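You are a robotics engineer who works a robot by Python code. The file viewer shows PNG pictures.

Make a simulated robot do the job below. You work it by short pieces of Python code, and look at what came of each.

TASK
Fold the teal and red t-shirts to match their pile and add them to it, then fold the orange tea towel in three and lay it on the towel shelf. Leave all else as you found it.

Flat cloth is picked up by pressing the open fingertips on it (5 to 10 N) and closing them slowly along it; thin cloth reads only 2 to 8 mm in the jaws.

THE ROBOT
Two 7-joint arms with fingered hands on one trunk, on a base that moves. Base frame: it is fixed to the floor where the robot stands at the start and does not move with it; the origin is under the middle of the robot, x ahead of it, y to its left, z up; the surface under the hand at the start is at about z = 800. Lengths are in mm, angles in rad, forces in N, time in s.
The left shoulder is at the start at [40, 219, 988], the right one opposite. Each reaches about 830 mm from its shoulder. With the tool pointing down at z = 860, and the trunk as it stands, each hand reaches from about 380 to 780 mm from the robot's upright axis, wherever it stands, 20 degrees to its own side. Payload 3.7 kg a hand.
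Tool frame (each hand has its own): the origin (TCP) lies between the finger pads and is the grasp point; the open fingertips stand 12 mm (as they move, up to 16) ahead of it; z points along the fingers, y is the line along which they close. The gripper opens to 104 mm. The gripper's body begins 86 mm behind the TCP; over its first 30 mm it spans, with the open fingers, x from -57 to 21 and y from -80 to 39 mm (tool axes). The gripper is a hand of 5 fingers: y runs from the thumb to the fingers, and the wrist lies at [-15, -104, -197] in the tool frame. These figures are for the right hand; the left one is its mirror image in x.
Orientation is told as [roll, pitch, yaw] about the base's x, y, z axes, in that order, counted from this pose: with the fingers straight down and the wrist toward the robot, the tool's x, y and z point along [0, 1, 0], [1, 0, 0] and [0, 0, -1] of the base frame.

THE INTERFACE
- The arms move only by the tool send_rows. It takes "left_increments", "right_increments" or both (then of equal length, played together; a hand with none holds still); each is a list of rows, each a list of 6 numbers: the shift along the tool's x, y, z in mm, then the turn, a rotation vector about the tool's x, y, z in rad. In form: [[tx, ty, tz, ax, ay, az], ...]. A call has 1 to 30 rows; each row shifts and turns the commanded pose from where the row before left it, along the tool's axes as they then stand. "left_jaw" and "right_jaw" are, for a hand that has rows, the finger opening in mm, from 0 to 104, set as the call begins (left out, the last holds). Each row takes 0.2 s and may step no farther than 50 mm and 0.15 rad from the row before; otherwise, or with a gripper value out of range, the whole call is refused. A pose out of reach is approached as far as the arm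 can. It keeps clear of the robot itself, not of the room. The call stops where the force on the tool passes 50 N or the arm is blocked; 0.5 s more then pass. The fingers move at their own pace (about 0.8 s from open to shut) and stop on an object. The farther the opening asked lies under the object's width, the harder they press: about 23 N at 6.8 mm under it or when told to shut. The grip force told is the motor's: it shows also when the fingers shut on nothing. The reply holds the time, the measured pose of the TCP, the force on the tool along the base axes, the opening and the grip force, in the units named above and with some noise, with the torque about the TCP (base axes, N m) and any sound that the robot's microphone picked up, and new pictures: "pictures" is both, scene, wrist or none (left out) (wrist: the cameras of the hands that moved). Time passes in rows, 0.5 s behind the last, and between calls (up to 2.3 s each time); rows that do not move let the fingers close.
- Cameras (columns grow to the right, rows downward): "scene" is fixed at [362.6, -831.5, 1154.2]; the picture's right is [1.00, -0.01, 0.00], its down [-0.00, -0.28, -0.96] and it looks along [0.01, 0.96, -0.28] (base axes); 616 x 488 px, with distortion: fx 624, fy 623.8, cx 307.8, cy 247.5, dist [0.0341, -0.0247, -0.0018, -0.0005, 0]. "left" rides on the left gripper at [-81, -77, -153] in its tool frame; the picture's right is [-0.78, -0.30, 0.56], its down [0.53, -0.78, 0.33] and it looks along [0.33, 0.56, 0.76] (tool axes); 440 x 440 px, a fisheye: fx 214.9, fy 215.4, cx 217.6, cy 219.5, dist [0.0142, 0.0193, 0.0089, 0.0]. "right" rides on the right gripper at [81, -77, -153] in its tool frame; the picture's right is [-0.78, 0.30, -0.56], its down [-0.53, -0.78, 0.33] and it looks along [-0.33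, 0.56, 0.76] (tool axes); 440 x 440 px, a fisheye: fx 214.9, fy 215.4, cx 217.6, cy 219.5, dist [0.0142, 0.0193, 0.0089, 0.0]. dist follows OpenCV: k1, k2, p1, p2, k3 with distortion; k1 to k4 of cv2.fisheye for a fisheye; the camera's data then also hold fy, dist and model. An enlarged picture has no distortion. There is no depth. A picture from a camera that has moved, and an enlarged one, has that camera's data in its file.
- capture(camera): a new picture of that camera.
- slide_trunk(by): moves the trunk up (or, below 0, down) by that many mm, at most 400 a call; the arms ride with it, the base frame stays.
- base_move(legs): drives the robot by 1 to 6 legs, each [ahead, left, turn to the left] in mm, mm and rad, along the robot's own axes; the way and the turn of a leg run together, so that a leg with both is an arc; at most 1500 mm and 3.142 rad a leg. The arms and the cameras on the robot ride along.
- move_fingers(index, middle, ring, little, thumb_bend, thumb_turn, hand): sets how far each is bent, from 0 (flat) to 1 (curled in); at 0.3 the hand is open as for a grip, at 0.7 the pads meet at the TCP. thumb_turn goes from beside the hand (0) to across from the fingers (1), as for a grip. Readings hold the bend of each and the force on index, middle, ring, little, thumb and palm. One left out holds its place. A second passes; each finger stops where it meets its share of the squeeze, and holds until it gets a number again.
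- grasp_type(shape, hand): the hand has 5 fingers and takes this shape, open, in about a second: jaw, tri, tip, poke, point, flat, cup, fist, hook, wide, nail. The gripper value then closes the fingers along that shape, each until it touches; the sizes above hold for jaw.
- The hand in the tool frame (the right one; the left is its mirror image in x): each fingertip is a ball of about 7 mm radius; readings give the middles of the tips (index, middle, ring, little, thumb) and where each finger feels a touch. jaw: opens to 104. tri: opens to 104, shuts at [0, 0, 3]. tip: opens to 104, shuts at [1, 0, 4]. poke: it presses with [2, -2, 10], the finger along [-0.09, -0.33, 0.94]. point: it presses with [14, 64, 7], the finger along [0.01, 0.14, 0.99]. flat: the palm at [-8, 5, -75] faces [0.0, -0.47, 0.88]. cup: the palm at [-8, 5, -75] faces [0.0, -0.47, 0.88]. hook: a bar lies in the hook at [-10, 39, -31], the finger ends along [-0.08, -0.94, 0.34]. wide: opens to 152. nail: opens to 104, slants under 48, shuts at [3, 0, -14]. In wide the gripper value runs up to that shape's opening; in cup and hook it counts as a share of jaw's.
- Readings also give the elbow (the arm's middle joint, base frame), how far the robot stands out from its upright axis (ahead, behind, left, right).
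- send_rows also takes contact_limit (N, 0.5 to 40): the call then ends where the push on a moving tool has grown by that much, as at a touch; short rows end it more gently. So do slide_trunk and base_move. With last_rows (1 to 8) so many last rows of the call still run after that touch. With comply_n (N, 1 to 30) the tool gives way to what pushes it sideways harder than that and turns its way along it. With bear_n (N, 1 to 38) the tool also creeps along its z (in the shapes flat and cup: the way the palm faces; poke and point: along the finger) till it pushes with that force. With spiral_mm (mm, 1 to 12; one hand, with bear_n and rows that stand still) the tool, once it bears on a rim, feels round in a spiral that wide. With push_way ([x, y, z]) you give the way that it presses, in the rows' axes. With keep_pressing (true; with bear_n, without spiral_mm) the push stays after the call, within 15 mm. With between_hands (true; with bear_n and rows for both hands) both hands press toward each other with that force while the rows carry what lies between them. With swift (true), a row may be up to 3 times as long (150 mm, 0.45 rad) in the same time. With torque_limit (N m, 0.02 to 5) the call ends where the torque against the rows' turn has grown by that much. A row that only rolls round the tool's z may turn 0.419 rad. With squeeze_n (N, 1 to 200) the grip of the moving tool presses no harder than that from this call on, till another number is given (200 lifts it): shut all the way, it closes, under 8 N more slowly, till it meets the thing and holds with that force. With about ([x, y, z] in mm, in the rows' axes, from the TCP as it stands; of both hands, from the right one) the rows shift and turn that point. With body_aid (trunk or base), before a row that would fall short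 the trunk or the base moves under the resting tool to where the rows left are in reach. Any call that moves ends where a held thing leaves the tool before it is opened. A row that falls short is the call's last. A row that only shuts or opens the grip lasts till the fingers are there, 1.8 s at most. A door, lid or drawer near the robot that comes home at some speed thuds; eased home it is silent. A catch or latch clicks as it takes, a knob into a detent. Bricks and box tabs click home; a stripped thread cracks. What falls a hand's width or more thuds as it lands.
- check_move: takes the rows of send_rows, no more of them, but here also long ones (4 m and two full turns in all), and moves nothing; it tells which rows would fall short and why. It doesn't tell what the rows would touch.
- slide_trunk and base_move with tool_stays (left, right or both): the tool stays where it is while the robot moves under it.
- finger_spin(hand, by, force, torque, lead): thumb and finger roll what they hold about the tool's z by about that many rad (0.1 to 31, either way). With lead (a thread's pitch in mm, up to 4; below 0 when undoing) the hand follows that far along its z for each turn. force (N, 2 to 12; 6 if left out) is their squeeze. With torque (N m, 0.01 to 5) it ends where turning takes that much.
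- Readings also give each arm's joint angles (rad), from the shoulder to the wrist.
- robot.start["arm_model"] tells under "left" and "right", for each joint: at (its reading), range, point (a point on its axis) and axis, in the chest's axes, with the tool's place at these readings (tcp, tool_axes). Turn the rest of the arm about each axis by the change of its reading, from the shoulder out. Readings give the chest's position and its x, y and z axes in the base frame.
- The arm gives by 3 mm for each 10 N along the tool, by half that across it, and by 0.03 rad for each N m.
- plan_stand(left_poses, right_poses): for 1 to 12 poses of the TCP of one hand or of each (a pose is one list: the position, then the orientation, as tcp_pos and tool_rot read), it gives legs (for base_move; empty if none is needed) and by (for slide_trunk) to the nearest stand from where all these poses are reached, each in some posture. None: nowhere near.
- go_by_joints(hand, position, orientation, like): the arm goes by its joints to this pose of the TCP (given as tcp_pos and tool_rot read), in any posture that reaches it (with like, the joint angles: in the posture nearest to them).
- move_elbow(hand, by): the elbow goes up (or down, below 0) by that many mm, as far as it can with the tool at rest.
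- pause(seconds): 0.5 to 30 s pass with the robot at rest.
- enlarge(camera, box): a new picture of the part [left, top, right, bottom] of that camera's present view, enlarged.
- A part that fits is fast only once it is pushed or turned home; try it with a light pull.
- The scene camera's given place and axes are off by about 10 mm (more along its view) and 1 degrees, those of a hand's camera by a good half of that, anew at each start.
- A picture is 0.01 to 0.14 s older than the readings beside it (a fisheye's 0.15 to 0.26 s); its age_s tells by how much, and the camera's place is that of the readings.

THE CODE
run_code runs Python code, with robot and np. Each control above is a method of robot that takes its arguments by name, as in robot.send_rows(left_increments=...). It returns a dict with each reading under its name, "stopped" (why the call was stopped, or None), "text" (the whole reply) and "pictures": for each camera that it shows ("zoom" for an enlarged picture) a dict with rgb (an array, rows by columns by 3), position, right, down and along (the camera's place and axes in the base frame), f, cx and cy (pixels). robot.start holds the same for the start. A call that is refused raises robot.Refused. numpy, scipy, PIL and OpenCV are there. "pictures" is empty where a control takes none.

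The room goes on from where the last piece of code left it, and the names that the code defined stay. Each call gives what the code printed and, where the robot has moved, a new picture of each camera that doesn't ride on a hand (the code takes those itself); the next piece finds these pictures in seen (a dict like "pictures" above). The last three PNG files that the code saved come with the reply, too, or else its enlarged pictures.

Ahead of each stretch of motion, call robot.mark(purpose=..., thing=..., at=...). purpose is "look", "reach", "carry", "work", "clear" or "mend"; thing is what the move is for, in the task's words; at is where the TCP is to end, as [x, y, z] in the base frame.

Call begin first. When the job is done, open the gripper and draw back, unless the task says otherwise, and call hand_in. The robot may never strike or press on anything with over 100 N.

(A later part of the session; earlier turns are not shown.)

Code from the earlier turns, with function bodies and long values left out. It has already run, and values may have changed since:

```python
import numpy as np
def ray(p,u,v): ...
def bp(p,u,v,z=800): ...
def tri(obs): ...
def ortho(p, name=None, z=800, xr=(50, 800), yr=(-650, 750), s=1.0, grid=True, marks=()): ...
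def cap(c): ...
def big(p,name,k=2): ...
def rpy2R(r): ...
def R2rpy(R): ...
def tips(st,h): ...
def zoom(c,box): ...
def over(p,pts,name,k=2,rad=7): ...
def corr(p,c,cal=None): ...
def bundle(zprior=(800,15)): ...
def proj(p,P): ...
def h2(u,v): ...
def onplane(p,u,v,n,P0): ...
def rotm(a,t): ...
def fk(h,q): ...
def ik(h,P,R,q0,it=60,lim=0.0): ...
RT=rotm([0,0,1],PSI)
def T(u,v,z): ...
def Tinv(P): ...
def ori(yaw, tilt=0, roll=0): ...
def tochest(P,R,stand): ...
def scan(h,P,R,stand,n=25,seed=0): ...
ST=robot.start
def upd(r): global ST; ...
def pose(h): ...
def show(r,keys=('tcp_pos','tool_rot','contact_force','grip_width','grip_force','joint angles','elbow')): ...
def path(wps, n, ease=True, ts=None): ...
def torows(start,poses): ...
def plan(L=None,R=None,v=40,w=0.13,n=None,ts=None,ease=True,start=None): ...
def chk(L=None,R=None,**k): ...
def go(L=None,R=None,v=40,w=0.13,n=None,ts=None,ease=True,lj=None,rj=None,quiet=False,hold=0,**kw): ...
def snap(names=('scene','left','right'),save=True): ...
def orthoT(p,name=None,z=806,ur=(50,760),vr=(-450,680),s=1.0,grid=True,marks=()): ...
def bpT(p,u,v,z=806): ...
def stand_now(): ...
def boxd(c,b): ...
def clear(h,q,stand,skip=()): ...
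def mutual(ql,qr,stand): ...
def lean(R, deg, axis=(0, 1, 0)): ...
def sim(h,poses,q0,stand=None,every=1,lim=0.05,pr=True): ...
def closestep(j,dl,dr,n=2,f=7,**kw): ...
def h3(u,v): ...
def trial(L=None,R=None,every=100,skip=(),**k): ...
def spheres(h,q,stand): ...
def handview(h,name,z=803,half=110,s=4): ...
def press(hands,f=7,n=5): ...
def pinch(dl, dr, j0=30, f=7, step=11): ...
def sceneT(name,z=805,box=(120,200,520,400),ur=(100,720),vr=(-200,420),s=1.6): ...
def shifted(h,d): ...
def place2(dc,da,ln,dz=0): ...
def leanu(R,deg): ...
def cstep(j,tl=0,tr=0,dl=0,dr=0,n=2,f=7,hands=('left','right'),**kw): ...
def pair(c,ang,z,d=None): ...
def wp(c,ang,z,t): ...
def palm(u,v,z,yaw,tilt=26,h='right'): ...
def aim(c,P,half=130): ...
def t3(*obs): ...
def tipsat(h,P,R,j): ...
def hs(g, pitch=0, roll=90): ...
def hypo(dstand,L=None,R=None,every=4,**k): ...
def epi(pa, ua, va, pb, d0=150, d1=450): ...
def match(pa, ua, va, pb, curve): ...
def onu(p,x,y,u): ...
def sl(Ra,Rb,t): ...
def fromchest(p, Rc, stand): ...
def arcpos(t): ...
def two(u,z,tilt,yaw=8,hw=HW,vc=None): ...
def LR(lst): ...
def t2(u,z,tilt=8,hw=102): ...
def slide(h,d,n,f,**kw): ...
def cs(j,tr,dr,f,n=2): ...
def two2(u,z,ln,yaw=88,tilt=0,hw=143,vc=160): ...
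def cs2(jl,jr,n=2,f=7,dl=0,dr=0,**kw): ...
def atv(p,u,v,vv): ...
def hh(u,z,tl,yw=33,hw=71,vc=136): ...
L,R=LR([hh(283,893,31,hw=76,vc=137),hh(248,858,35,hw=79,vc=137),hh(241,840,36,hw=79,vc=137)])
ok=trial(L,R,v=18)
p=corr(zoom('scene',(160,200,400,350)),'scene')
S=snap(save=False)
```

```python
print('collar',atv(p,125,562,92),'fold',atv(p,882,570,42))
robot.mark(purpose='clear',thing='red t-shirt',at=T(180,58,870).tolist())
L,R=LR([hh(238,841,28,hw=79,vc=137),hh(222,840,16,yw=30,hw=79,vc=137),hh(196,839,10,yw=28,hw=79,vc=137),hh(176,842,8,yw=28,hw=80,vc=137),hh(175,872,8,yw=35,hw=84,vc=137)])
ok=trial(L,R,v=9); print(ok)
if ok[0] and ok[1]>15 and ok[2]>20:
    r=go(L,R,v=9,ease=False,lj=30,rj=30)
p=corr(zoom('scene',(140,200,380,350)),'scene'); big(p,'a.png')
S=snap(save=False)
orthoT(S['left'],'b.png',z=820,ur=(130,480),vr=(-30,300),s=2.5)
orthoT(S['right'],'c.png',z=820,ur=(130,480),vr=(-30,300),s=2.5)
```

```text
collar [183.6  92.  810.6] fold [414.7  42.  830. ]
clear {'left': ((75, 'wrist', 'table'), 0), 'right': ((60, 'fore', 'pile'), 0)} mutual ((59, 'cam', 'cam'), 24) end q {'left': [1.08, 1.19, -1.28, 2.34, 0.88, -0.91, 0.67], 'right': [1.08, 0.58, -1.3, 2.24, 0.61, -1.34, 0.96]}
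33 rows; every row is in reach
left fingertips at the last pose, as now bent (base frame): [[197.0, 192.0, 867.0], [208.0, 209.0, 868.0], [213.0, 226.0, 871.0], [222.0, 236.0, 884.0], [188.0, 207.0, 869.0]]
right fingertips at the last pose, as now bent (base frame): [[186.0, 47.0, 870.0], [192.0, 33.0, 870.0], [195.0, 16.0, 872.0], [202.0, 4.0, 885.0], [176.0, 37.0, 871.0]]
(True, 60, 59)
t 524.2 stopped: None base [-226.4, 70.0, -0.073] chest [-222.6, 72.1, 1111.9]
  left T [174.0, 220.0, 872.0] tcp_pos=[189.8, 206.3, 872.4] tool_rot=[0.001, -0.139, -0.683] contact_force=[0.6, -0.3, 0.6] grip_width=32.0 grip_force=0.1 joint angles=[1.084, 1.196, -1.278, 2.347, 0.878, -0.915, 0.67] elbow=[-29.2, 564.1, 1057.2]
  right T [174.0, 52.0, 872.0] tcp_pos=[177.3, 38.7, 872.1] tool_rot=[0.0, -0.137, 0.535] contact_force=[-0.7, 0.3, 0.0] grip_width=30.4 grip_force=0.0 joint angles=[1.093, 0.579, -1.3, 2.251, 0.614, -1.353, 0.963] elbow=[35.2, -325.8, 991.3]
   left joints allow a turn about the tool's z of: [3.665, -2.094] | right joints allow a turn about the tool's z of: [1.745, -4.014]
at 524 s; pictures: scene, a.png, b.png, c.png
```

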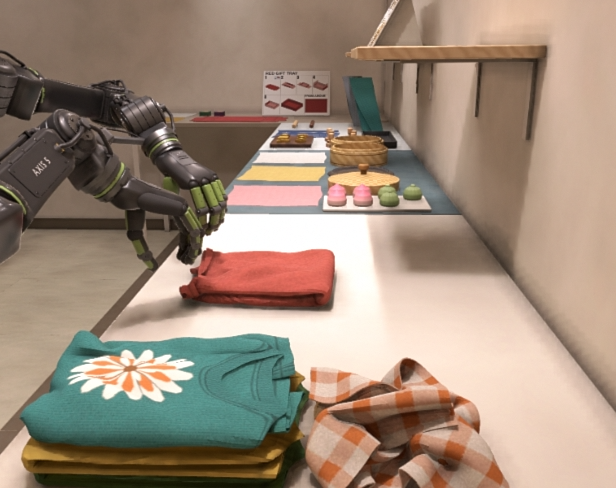

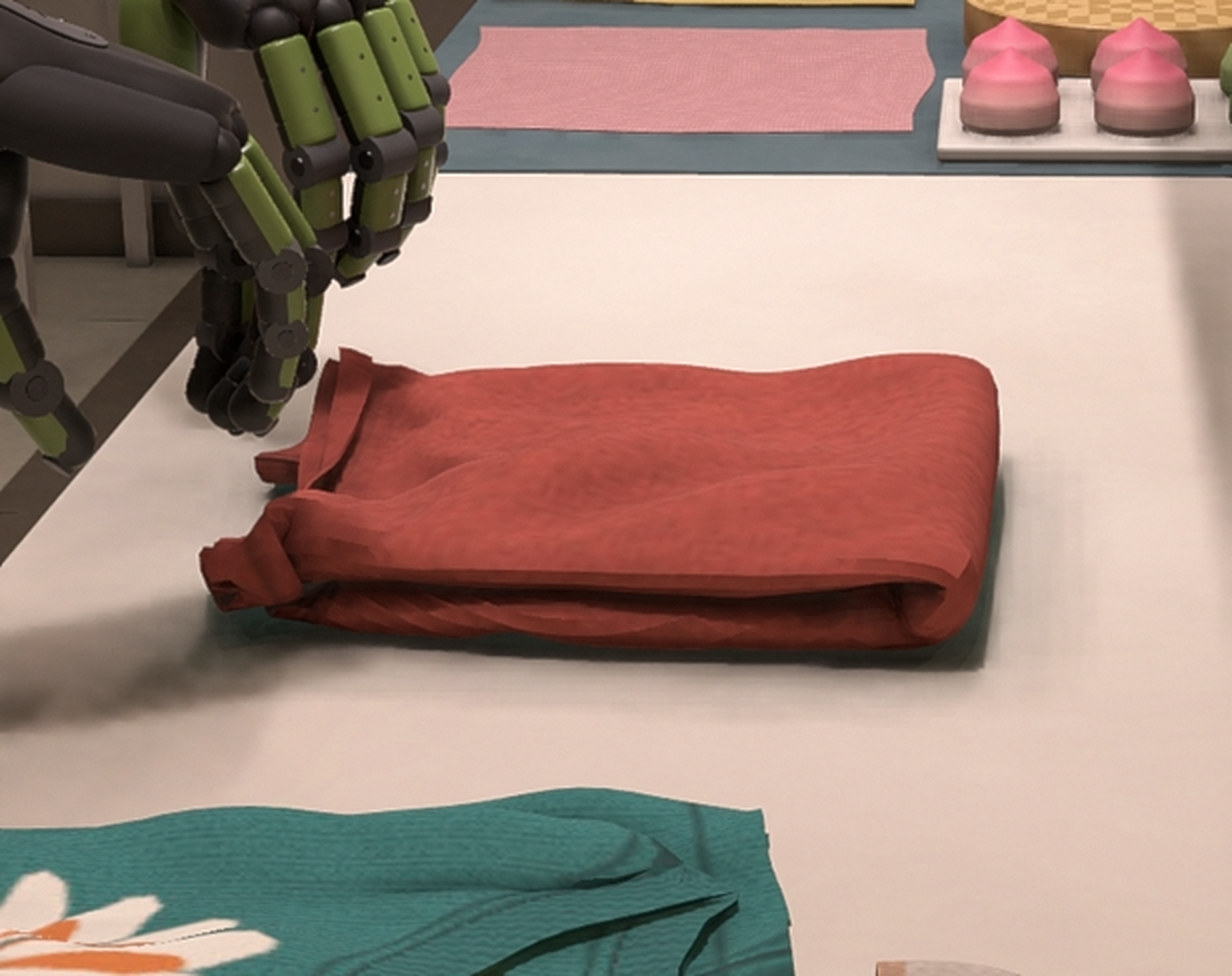

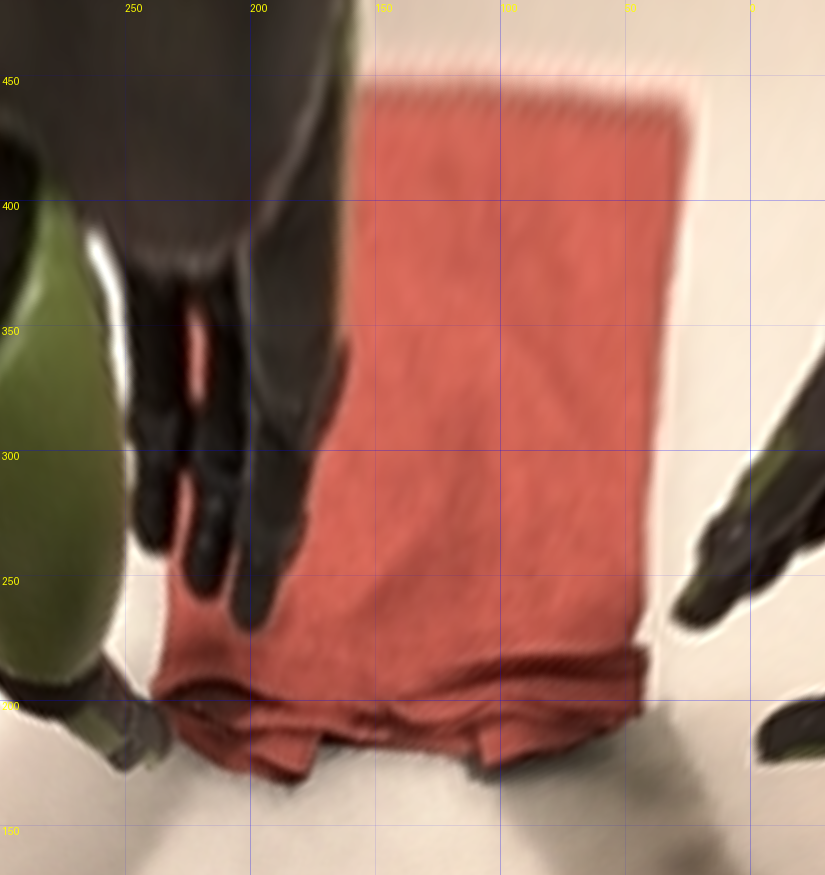

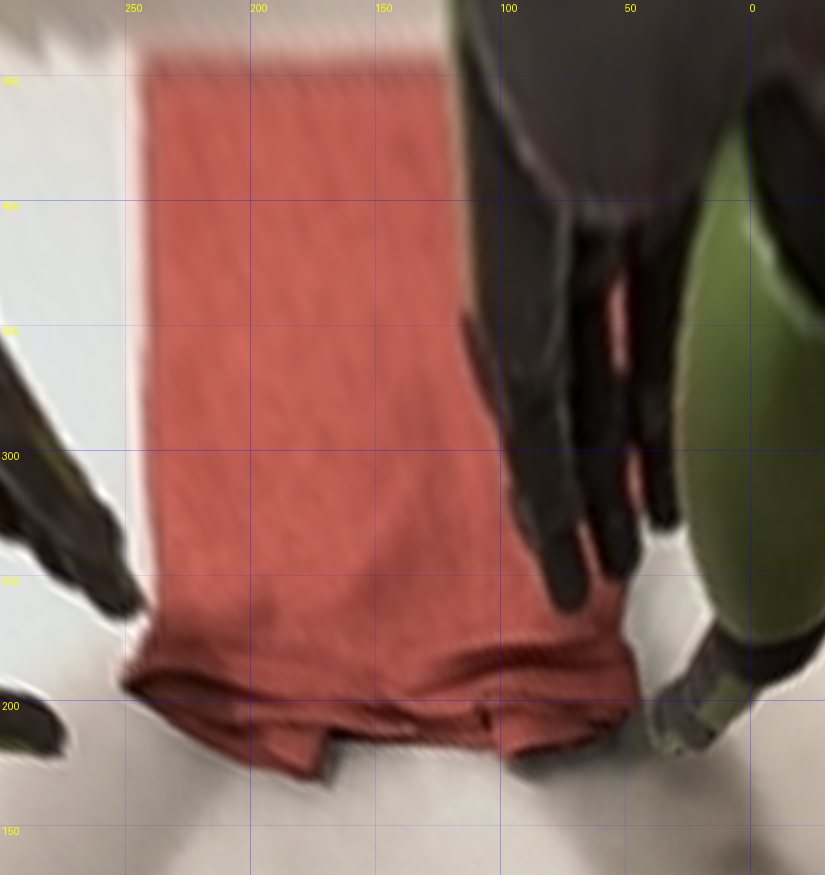

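```python
robot.mark(purpose='reach',thing='red t-shirt',at=T(207,70,820).tolist())
L=[(T(208,203,852),ori(-34,7))]; R=[(T(203,72,852),ori(34,7))]
print(tipsat('left',*L[-1],62),tipsat('right',*R[-1],62))
ok=trial(L,R,v=10); print(ok)
if ok[0] and ok[1]>15 and ok[2]>15:
    r=go(L,R,v=10,lj=62,rj=62)
handview('left','a.png',z=806); handview('right','b.png',z=806)
p=corr(zoom('scene',(130,220,270,330)),'scene'); big(p,'c.png')
```

```text
[[237. 176. 854.]
 [246. 190. 853.]
 [255. 205. 857.]
 [262. 218. 874.]
 [177. 224. 845.]] [[232.  99. 854.]
 [241.  85. 853.]
 [250.  70. 857.]
 [257.  57. 874.]
 [172.  51. 845.]]
clear {'left': ((103, 'knuckle', 'table'), 6), 'right': ((67, 'elbow', 'pile'), 6)} mutual ((53, 'cam', 'cam'), 6) end q {'left': [1.08, 1.06, -1.3, 2.21, 0.84, -0.94, 0.67], 'right': [1.08, 0.5, -1.32, 2.1, 0.59, -1.3, 0.93]}
7 rows; every row is in reach
left fingertips at the last pose, as now bent (base frame): [[237.0, 169.0, 849.0], [249.0, 181.0, 849.0], [259.0, 195.0, 853.0], [268.0, 207.0, 865.0], [206.0, 201.0, 844.0]]
right fingertips at the last pose, as now bent (base frame): [[225.0, 74.0, 851.0], [234.0, 59.0, 851.0], [242.0, 44.0, 855.0], [249.0, 32.0, 868.0], [189.0, 46.0, 847.0]]
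(True, 67, 53)
t 525.8 stopped: None base [-226.4, 70.0, -0.073] chest [-222.2, 72.1, 1112.2]
  left T [208.0, 202.0, 850.0] tcp_pos=[222.5, 186.3, 850.4] tool_rot=[-0.006, -0.125, -0.667] contact_force=[-0.1, 0.0, 0.1] grip_width=60.4 grip_force=0.0 joint angles=[1.096, 1.061, -1.319, 2.21, 0.84, -0.923, 0.679] elbow=[3.0, 542.3, 1038.5]
  right T [203.0, 73.0, 854.0] tcp_pos=[208.0, 57.9, 853.7] tool_rot=[0.001, -0.12, 0.523] contact_force=[-0.1, 0.3, 0.3] grip_width=61.7 grip_force=0.0 joint angles=[1.08, 0.497, -1.318, 2.096, 0.593, -1.302, 0.93] elbow=[47.6, -299.9, 982.1]
   left joints allow a turn about the tool's z of: [3.665, -2.094] | right joints allow a turn about the tool's z of: [1.92, -3.665]
at 526 s; pictures: scene, a.png, b.png, c.png
```

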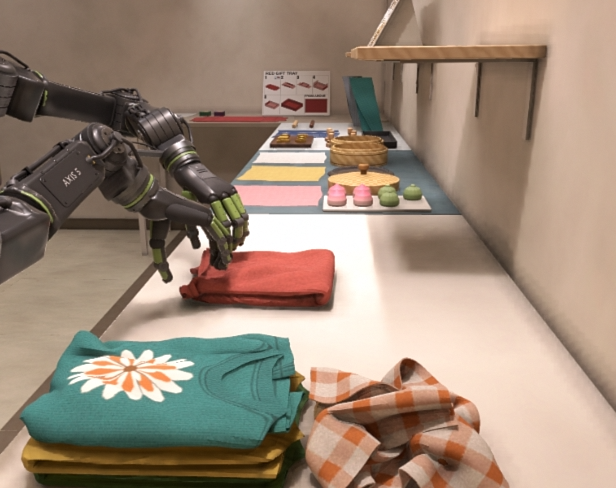

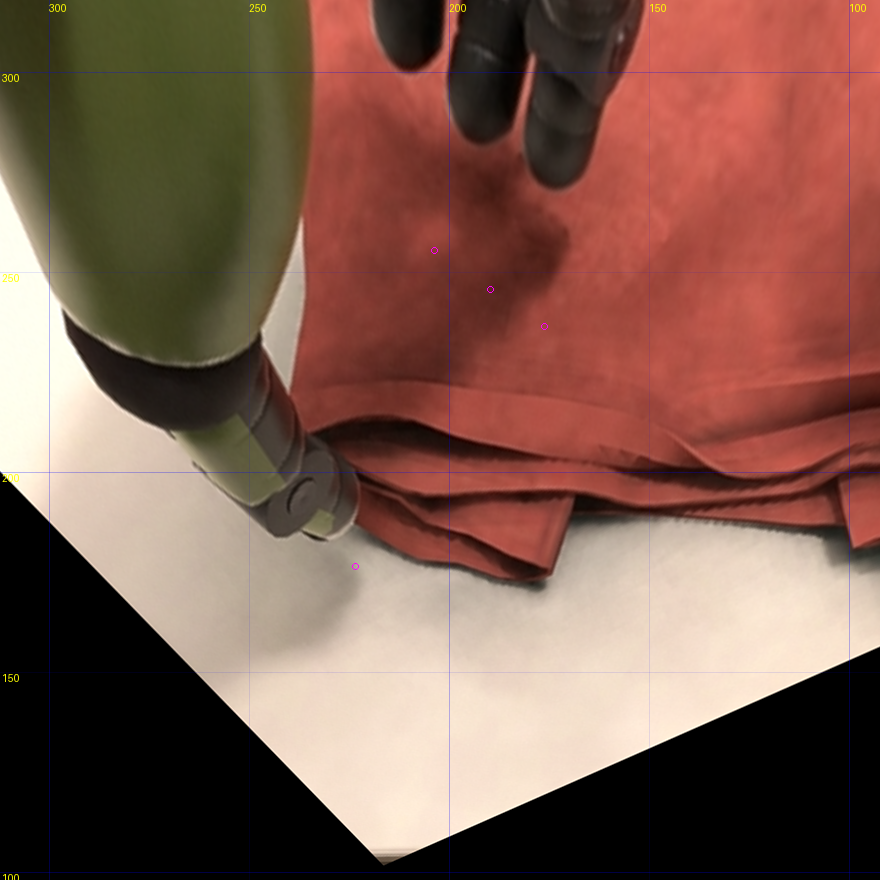

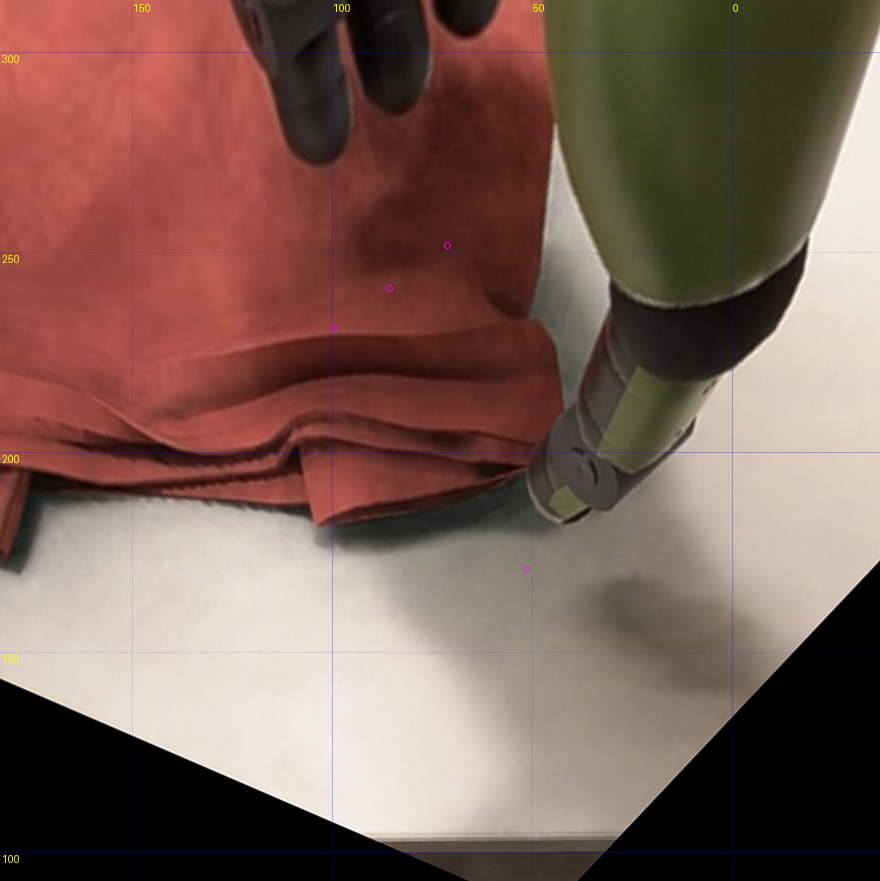

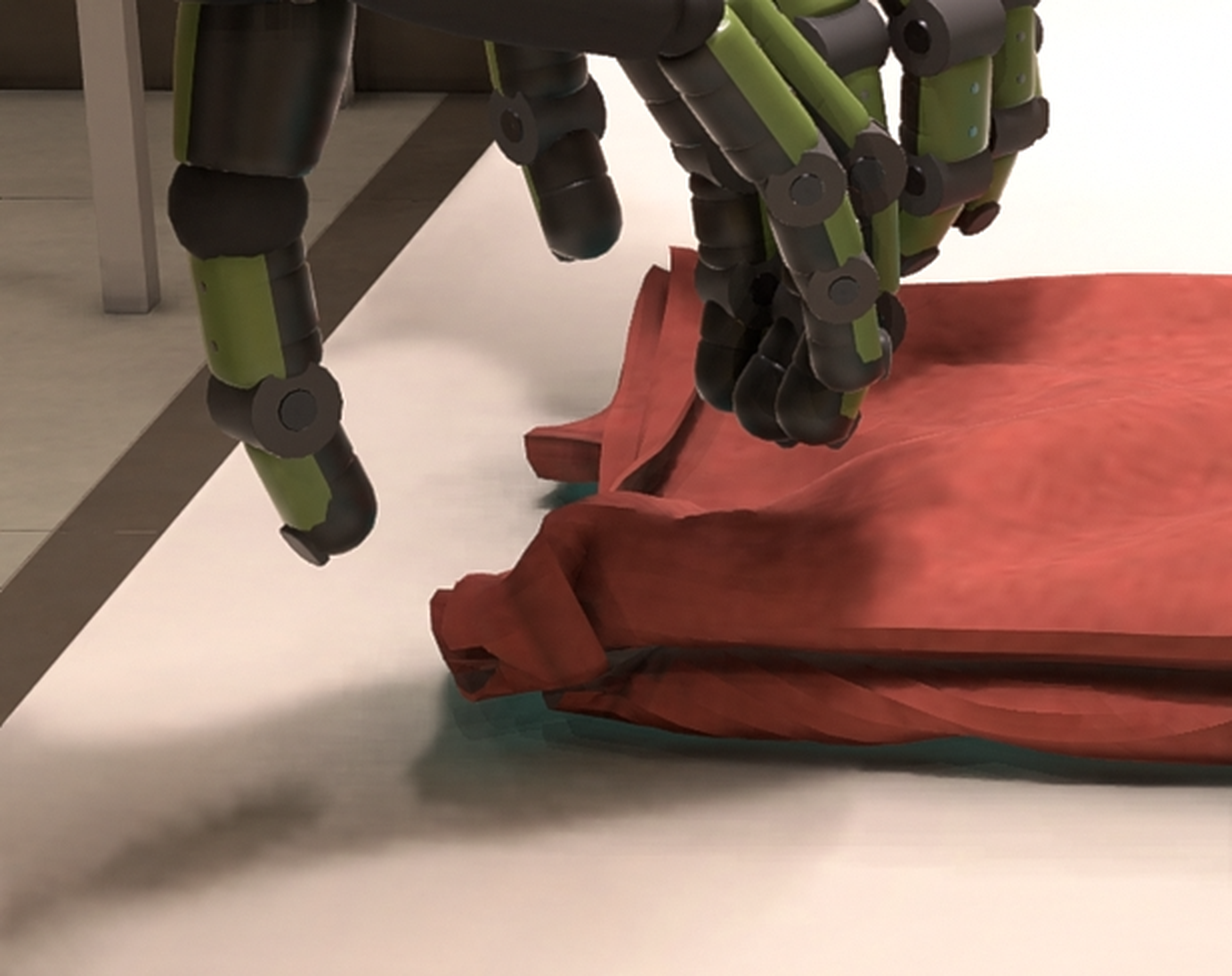

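```python
robot.mark(purpose='work',thing='red t-shirt',at=T(222,82,815).tolist())
L=[(T(211,201,819),ori(-34,6))]; R=[(T(208,73,819),ori(34,6))]
ok=trial(L,R,v=12); print(ok)
if ok[0] and ok[1]>15 and ok[2]>15:
    r=go(L,R,v=12,lj=70,rj=70,quiet=True)
    cstep(70,n=4,f=7,squeeze_n=22)
    handview('left','a.png',z=806); handview('right','b.png',z=806)
    p=corr(zoom('scene',(130,220,270,330)),'scene'); big(p,'c.png')
```

```text
clear {'left': ((70, 'knuckle', 'table'), 4), 'right': ((60, 'elbow', 'pile'), 4)} mutual ((47, 'cam', 'cam'), 4) end q {'left': [1.04, 1.03, -1.35, 2.16, 0.77, -0.89, 0.69], 'right': [1.03, 0.49, -1.36, 2.03, 0.54, -1.24, 0.92]}
5 rows; every row is in reach
left fingertips at the last pose, as now bent (base frame): [[253.0, 158.0, 819.0], [263.0, 171.0, 819.0], [274.0, 184.0, 823.0], [283.0, 194.0, 835.0], [196.0, 210.0, 812.0]]
right fingertips at the last pose, as now bent (base frame): [[244.0, 81.0, 818.0], [252.0, 66.0, 818.0], [261.0, 52.0, 822.0], [269.0, 39.0, 835.0], [180.0, 38.0, 811.0]]
(True, 60, 47)
70 [('l', 8.5, [0.09, 0.12], 68.4, 0.2, [809.0, 809.0, 802.0]), ('r', 6.8, [-0.1, 0.12], 69.6, 0.0, [809.8, 810.6, 801.6])] None
at 529 s; pictures: scene, a.png, b.png, c.png
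```

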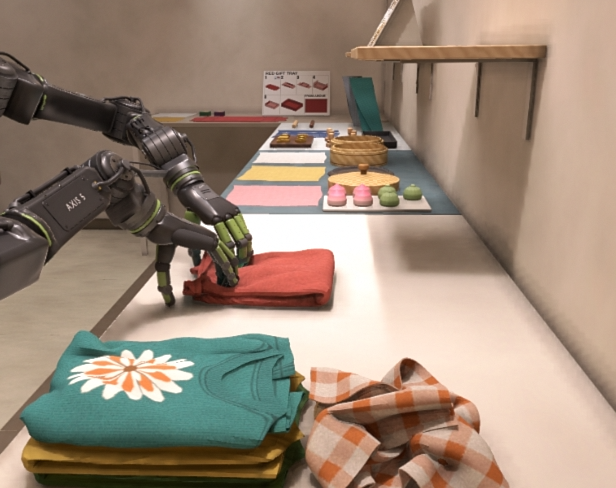

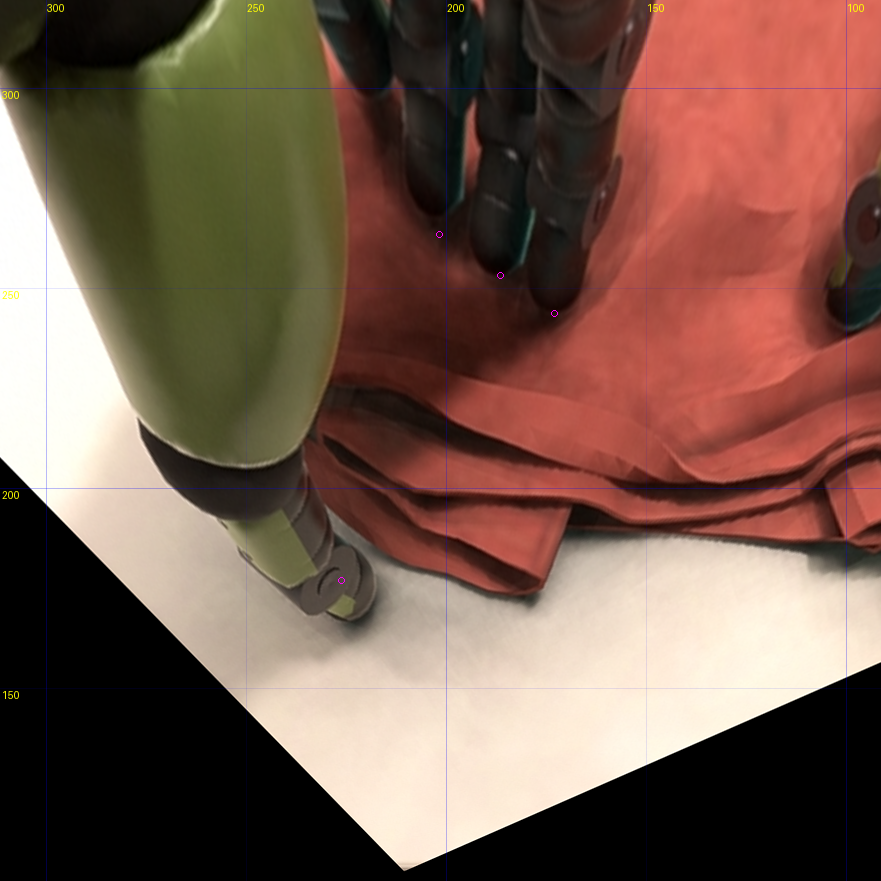

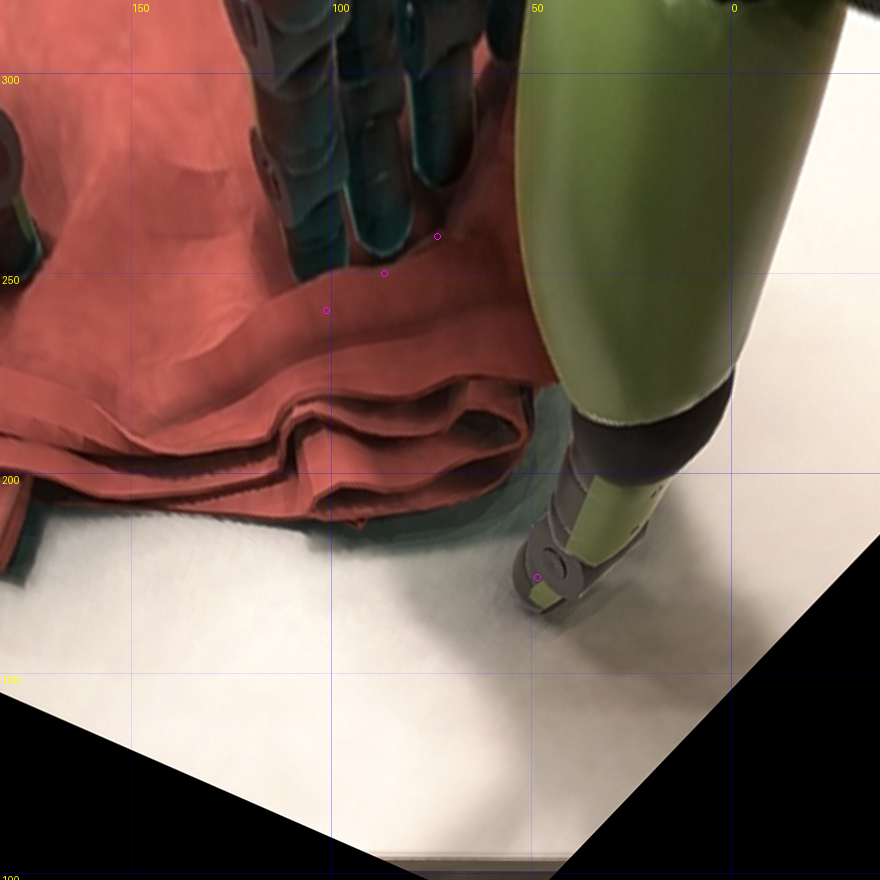

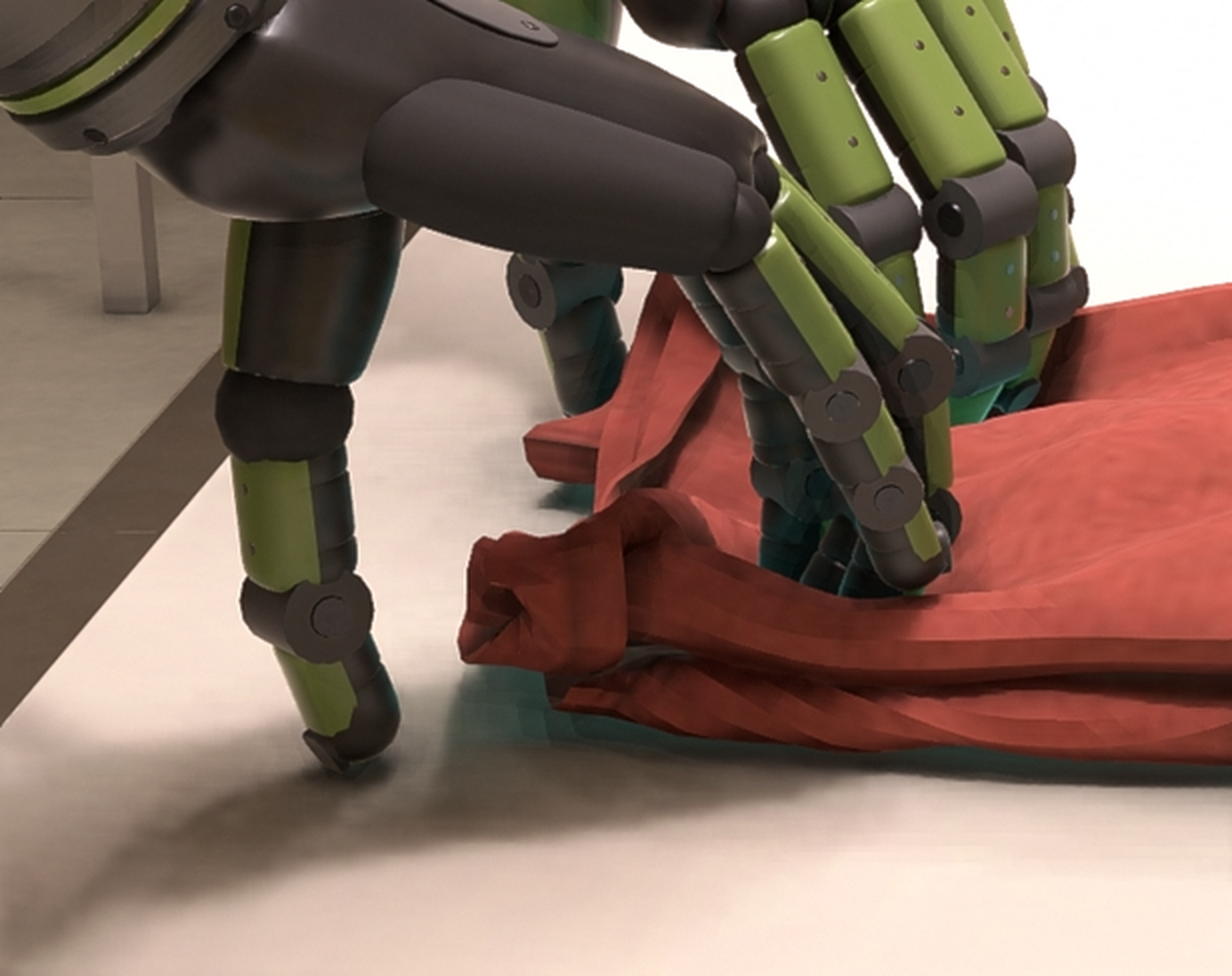

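```python
def cs3(j,dy,dx,tl,n=2,f=7):
    r=upd(robot.send_rows(left_increments=[[dx/n,dy/n,0,-np.radians(tl)/n,0,0]]*n,right_increments=[[-dx/n,dy/n,0,-np.radians(tl)/n,0,0]]*n,left_jaw=j,right_jaw=j,bear_n=f))
    print(j,[(h[0],np.round(Tinv(r[h+'_tcp_pos'])).tolist(),r[h+'_contact_force'][2],r[h+'_grip_width'],r[h+'_grip_force'],np.round(tips(ST,h)[[0,1,4],2]-7,1).tolist()) for h in ('left','right')],r['stopped']); return r
for j,dy,dx,tl in [(58,5.5,2,0.5),(46,5.5,2,1),(35,4,2,1),(25,3,1,1.2),(15,2,1,1)]:
    cs3(j,dy,dx,tl)
cs3(0,0,0,0,n=3)
sd=stand_now(); print(mutual(np.array(ST['left_joint angles']),np.array(ST['right_joint angles']),sd))
p=corr(zoom('scene',(130,220,270,330)),'scene'); big(p,'a.png')
(PL,RL_),(PR,RR_)=pose('left'),pose('right')
go([(PL+RT@np.array([2,3,36.]),RL_)],[(PR+RT@np.array([2,-3,36.]),RR_)],v=12)
p=corr(zoom('scene',(150,210,350,330)),'scene'); big(p,'b.png')
pl=corr(zoom('left',(170,130,330,290)),'left'); big(pl,'c.png')
```

```text
58 [('l', [218.0, 200.0, 815.0], 4.4, 43.0, 14.2, [806.9, 809.0, 803.3]), ('r', [215.0, 76.0, 816.0], 4.3, 46.2, 0.1, [809.4, 810.0, 803.9])] None
46 [('l', [224.0, 199.0, 816.0], 5.6, 45.7, 0.1, [809.1, 809.6, 803.1]), ('r', [222.0, 76.0, 814.0], 3.6, 38.0, 11.0, [807.1, 807.8, 805.2])] None
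35 [('l', [228.0, 197.0, 816.0], 2.9, 30.5, 12.1, [808.5, 809.4, 809.1]), ('r', [225.0, 77.0, 815.0], 7.3, 33.3, 0.1, [808.9, 808.2, 802.0])] None
25 [('l', [231.0, 196.0, 814.0], 5.1, 20.4, 1.4, [807.6, 807.5, 802.9]), ('r', [229.0, 78.0, 815.0], 4.7, 20.2, 6.7, [807.8, 809.4, 809.1])] None
15 [('l', [233.0, 195.0, 816.0], 5.8, 14.2, 6.9, [808.0, 808.5, 806.2]), ('r', [230.0, 78.0, 814.0], 6.1, 14.5, 3.4, [807.2, 806.4, 804.6])] None
0 [('l', [235.0, 195.0, 815.0], 8.5, 9.6, 21.6, [807.0, 807.0, 805.6]), ('r', [230.0, 80.0, 816.0], 7.9, 9.1, 22.0, [809.2, 808.5, 806.8])] None
(49, 'cam', 'cam')
t 536.6 stopped: None base [-226.5, 70.0, -0.073] chest [-222.5, 71.5, 1113.0]
  left T [236.0, 201.0, 847.0] tcp_pos=[250.6, 182.8, 847.0] tool_rot=[0.003, -0.183, -0.665] contact_force=[0.0, -1.1, -0.4] grip_width=5.9 grip_force=22.2 joint angles=[1.063, 1.025, -1.295, 2.131, 0.796, -0.857, 0.653] elbow=[11.6, 537.3, 1032.1]
  right T [233.0, 74.0, 847.0] tcp_pos=[237.5, 56.5, 847.1] tool_rot=[0.002, -0.191, 0.519] contact_force=[0.0, -0.5, 0.3] grip_width=6.0 grip_force=22.3 joint angles=[1.044, 0.504, -1.299, 2.028, 0.524, -1.197, 0.892] elbow=[42.9, -302.8, 970.2]
   left joints allow a turn about the tool's z of: [3.491, -2.269] | right joints allow a turn about the tool's z of: [1.047, -3.665]
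at 537 s; pictures: scene, a.png, b.png, c.png
```

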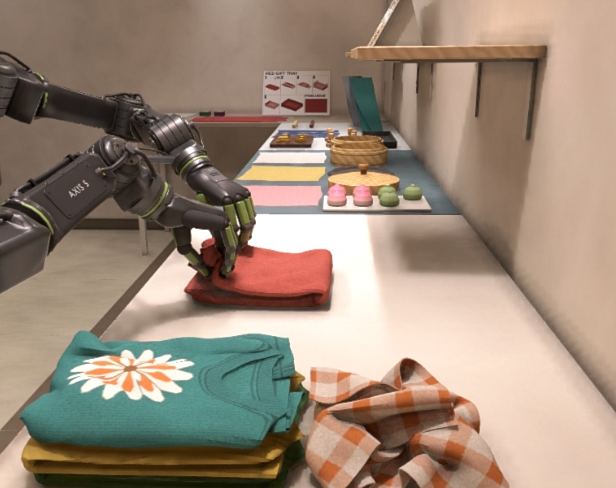

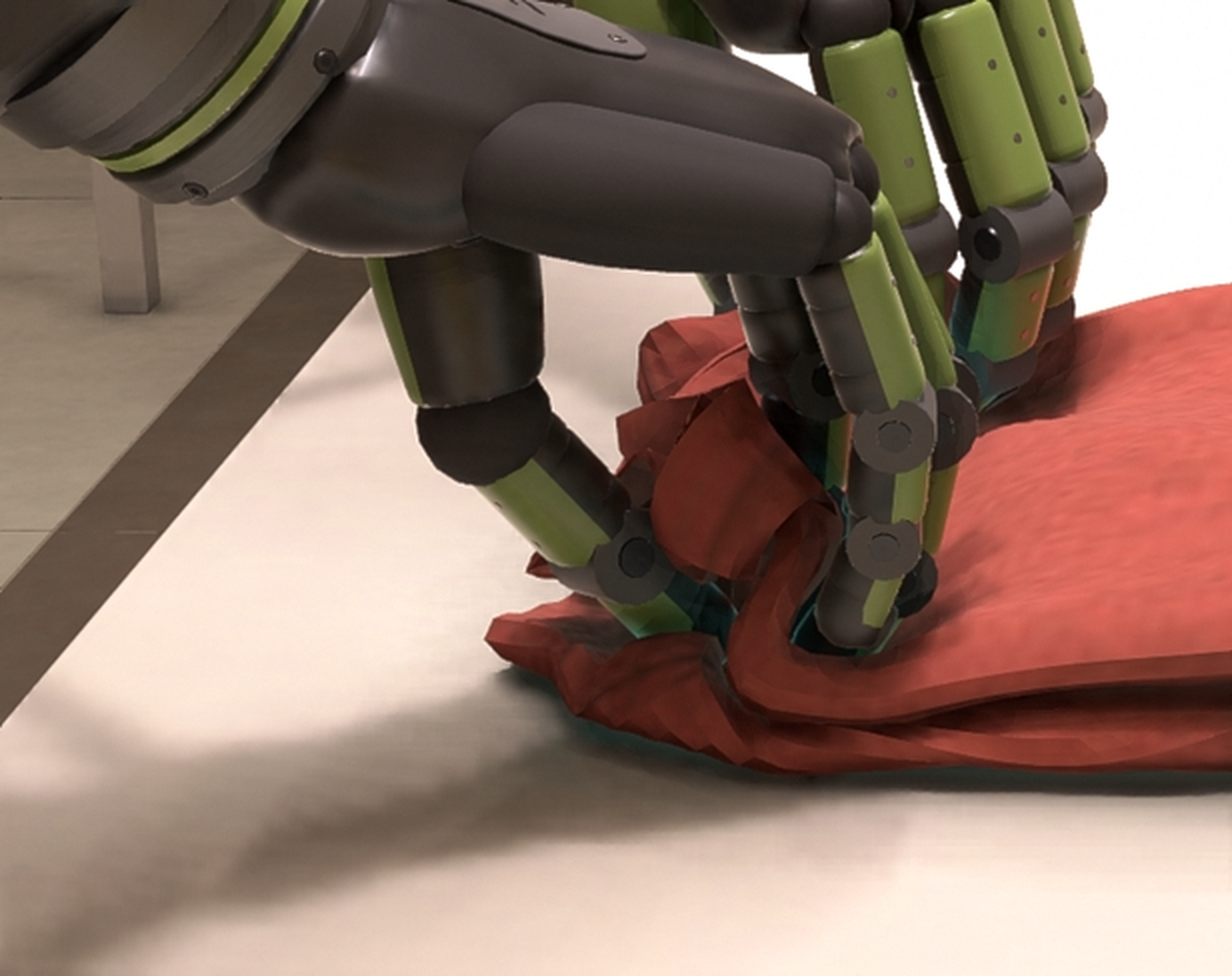

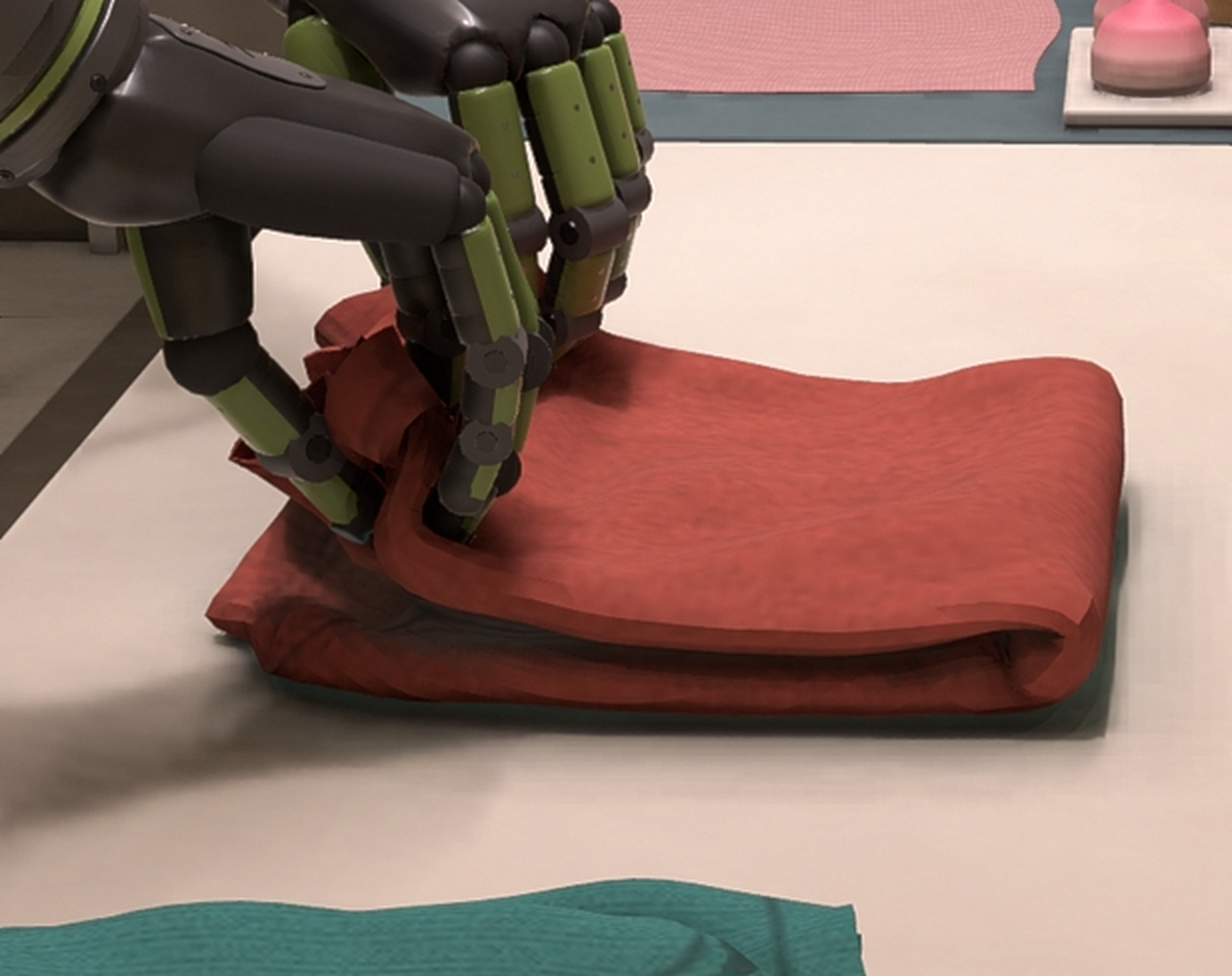

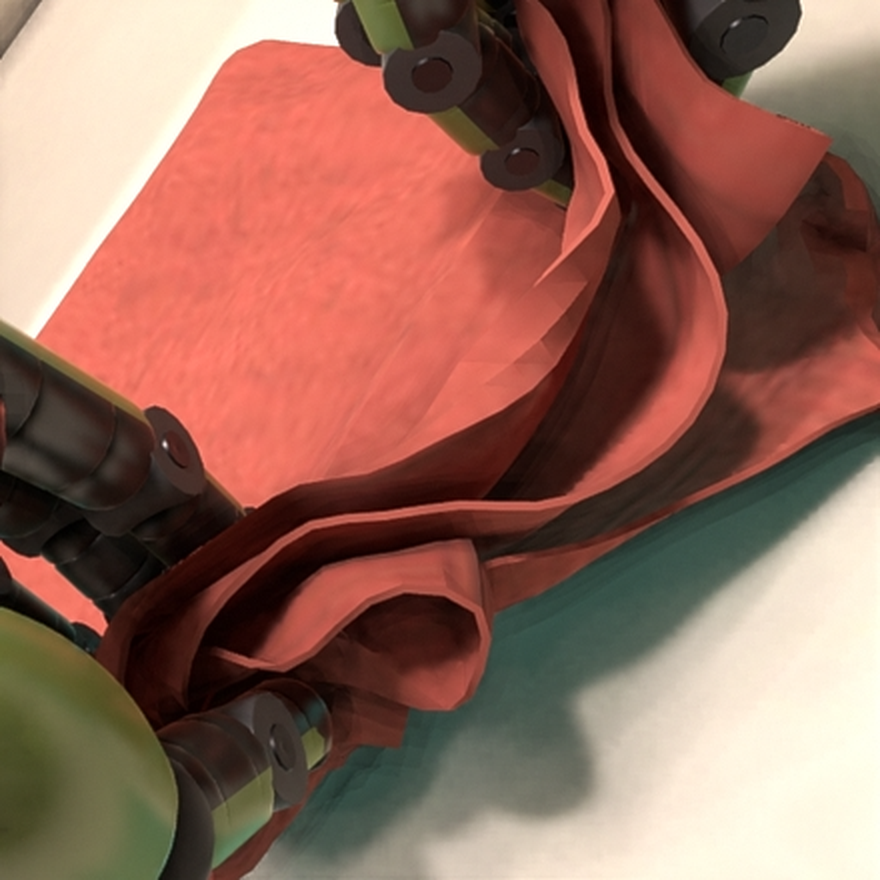

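```python
pr=corr(zoom('right',(60,110,280,330)),'right'); big(pr,'a.png')
pl=corr(zoom('left',(160,110,380,330)),'left'); big(pl,'b.png')
orthoT(pl,'c.png',z=805,ur=(150,300),vr=(20,260),s=4)
```

```text
at 537 s; pictures: a.png, b.png, c.png
```

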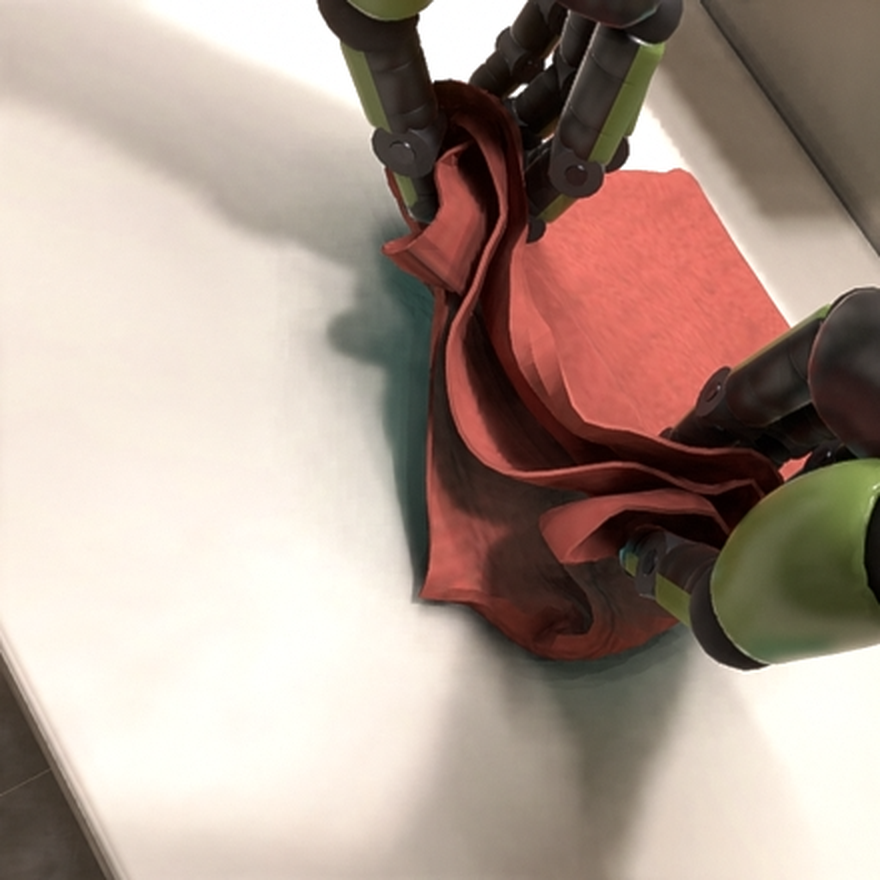

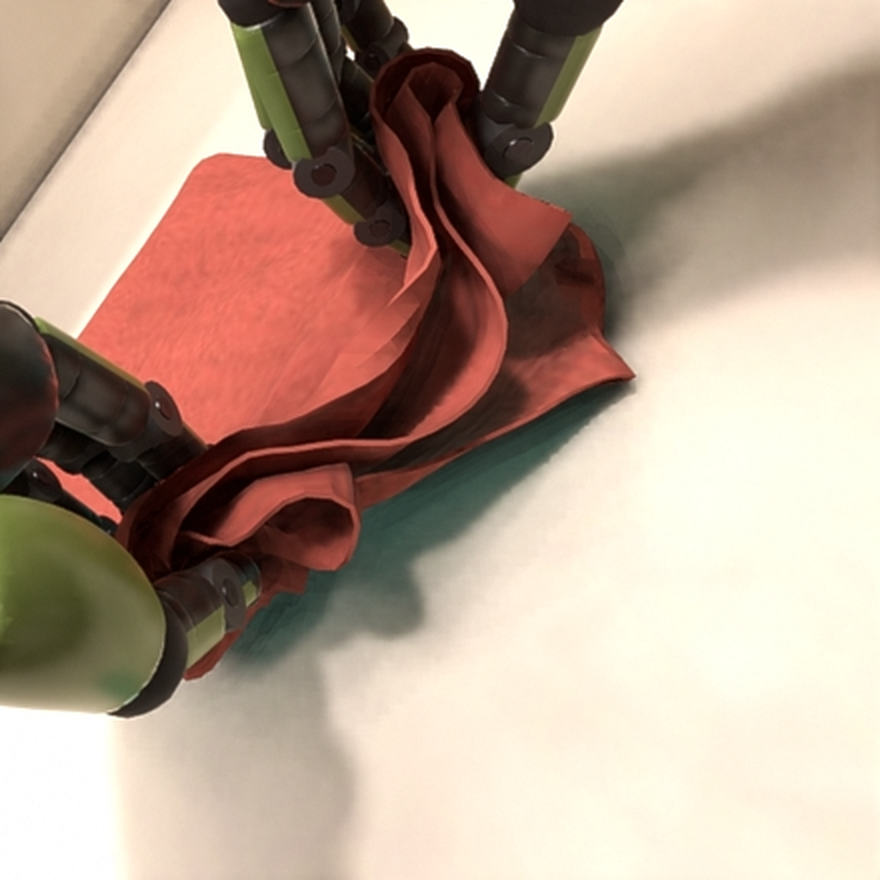

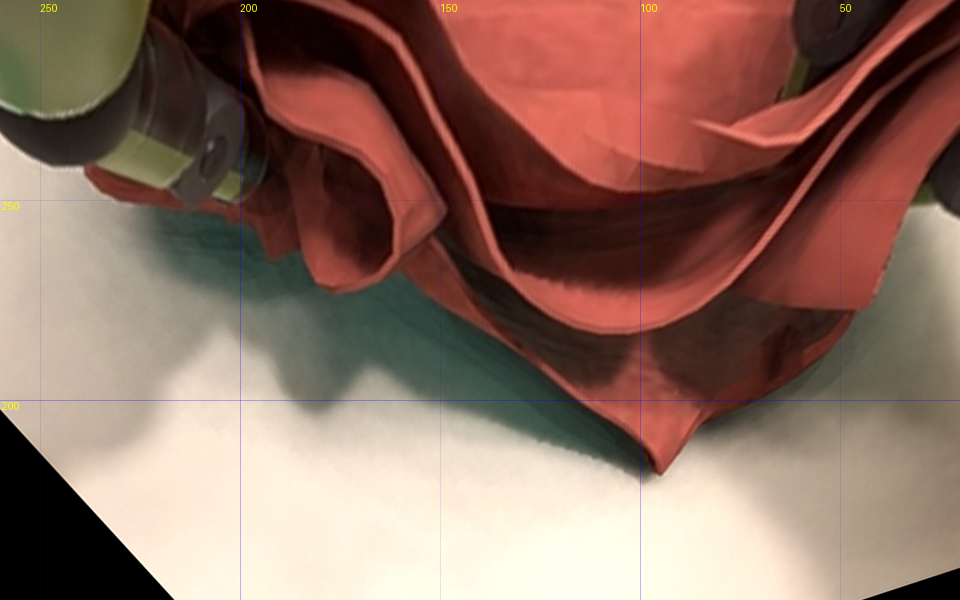

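```python
robot.mark(purpose='mend',thing='red t-shirt',at=T(214,60,818).tolist())
RR=ori(58,9)
print(tipsat('right',T(217,59,832),RR,66))
R=[(T(228,72,838),ori(42,10)),(T(217,59,834),RR)]
L=[(T(236,201,842),pose('left')[1]),(T(236,200,836),pose('left')[1])]
ok=trial(L,R,v=8); print(ok)
if ok[0] and ok[1]>15 and ok[2]>15:
    r=go(L,R,v=8,rj=66)
handview('right','a.png',z=805)
p=corr(zoom('scene',(150,220,290,330)),'scene'); big(p,'b.png')
pl=corr(zoom('left',(160,110,380,330)),'left'); big(pl,'c.png')
```

```text
[[233.  97. 835.]
 [248.  88. 834.]
 [262.  78. 838.]
 [273.  68. 855.]
 [196.  25. 823.]]
clear {'left': ((87, 'knuckle', 'table'), 4), 'right': ((66, 'elbow', 'pile'), 0)} mutual ((64, 'cam', 'cam'), 0) end q {'left': [1.03, 1.02, -1.3, 2.12, 0.76, -0.83, 0.66], 'right': [1.13, 0.64, -1.38, 1.95, 0.97, -0.85, 0.35]}
5 rows; every row is in reach
left fingertips at the last pose, as now bent (base frame): [[256.0, 168.0, 834.0], [266.0, 183.0, 834.0], [272.0, 200.0, 837.0], [281.0, 212.0, 849.0], [246.0, 182.0, 834.0]]
right fingertips at the last pose, as now bent (base frame): [[223.0, 56.0, 832.0], [236.0, 44.0, 833.0], [247.0, 32.0, 834.0], [259.0, 22.0, 847.0], [217.0, 40.0, 832.0]]
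(True, 66, 64)
t 538.0 stopped: None base [-226.4, 70.0, -0.073] chest [-222.6, 71.2, 1113.2]
  left T [237.0, 199.0, 836.0] tcp_pos=[250.8, 181.1, 836.0] tool_rot=[0.004, -0.183, -0.665] contact_force=[0.2, 0.2, -0.5] grip_width=5.5 grip_force=22.2 joint angles=[1.037, 1.016, -1.304, 2.117, 0.761, -0.838, 0.661] elbow=[10.7, 535.9, 1023.2]
  right T [218.0, 59.0, 834.0] tcp_pos=[221.9, 42.8, 834.0] tool_rot=[-0.003, -0.159, 0.936] contact_force=[0.0, 0.1, 0.0] grip_width=69.0 grip_force=0.1 joint angles=[1.133, 0.639, -1.382, 1.957, 0.958, -0.857, 0.36] elbow=[29.0, -338.4, 1007.4]
   left joints allow a turn about the tool's z of: [3.491, -2.269] | right joints allow a turn about the tool's z of: [2.443, -3.142]
at 538 s; pictures: scene, a.png, b.png, c.png
```

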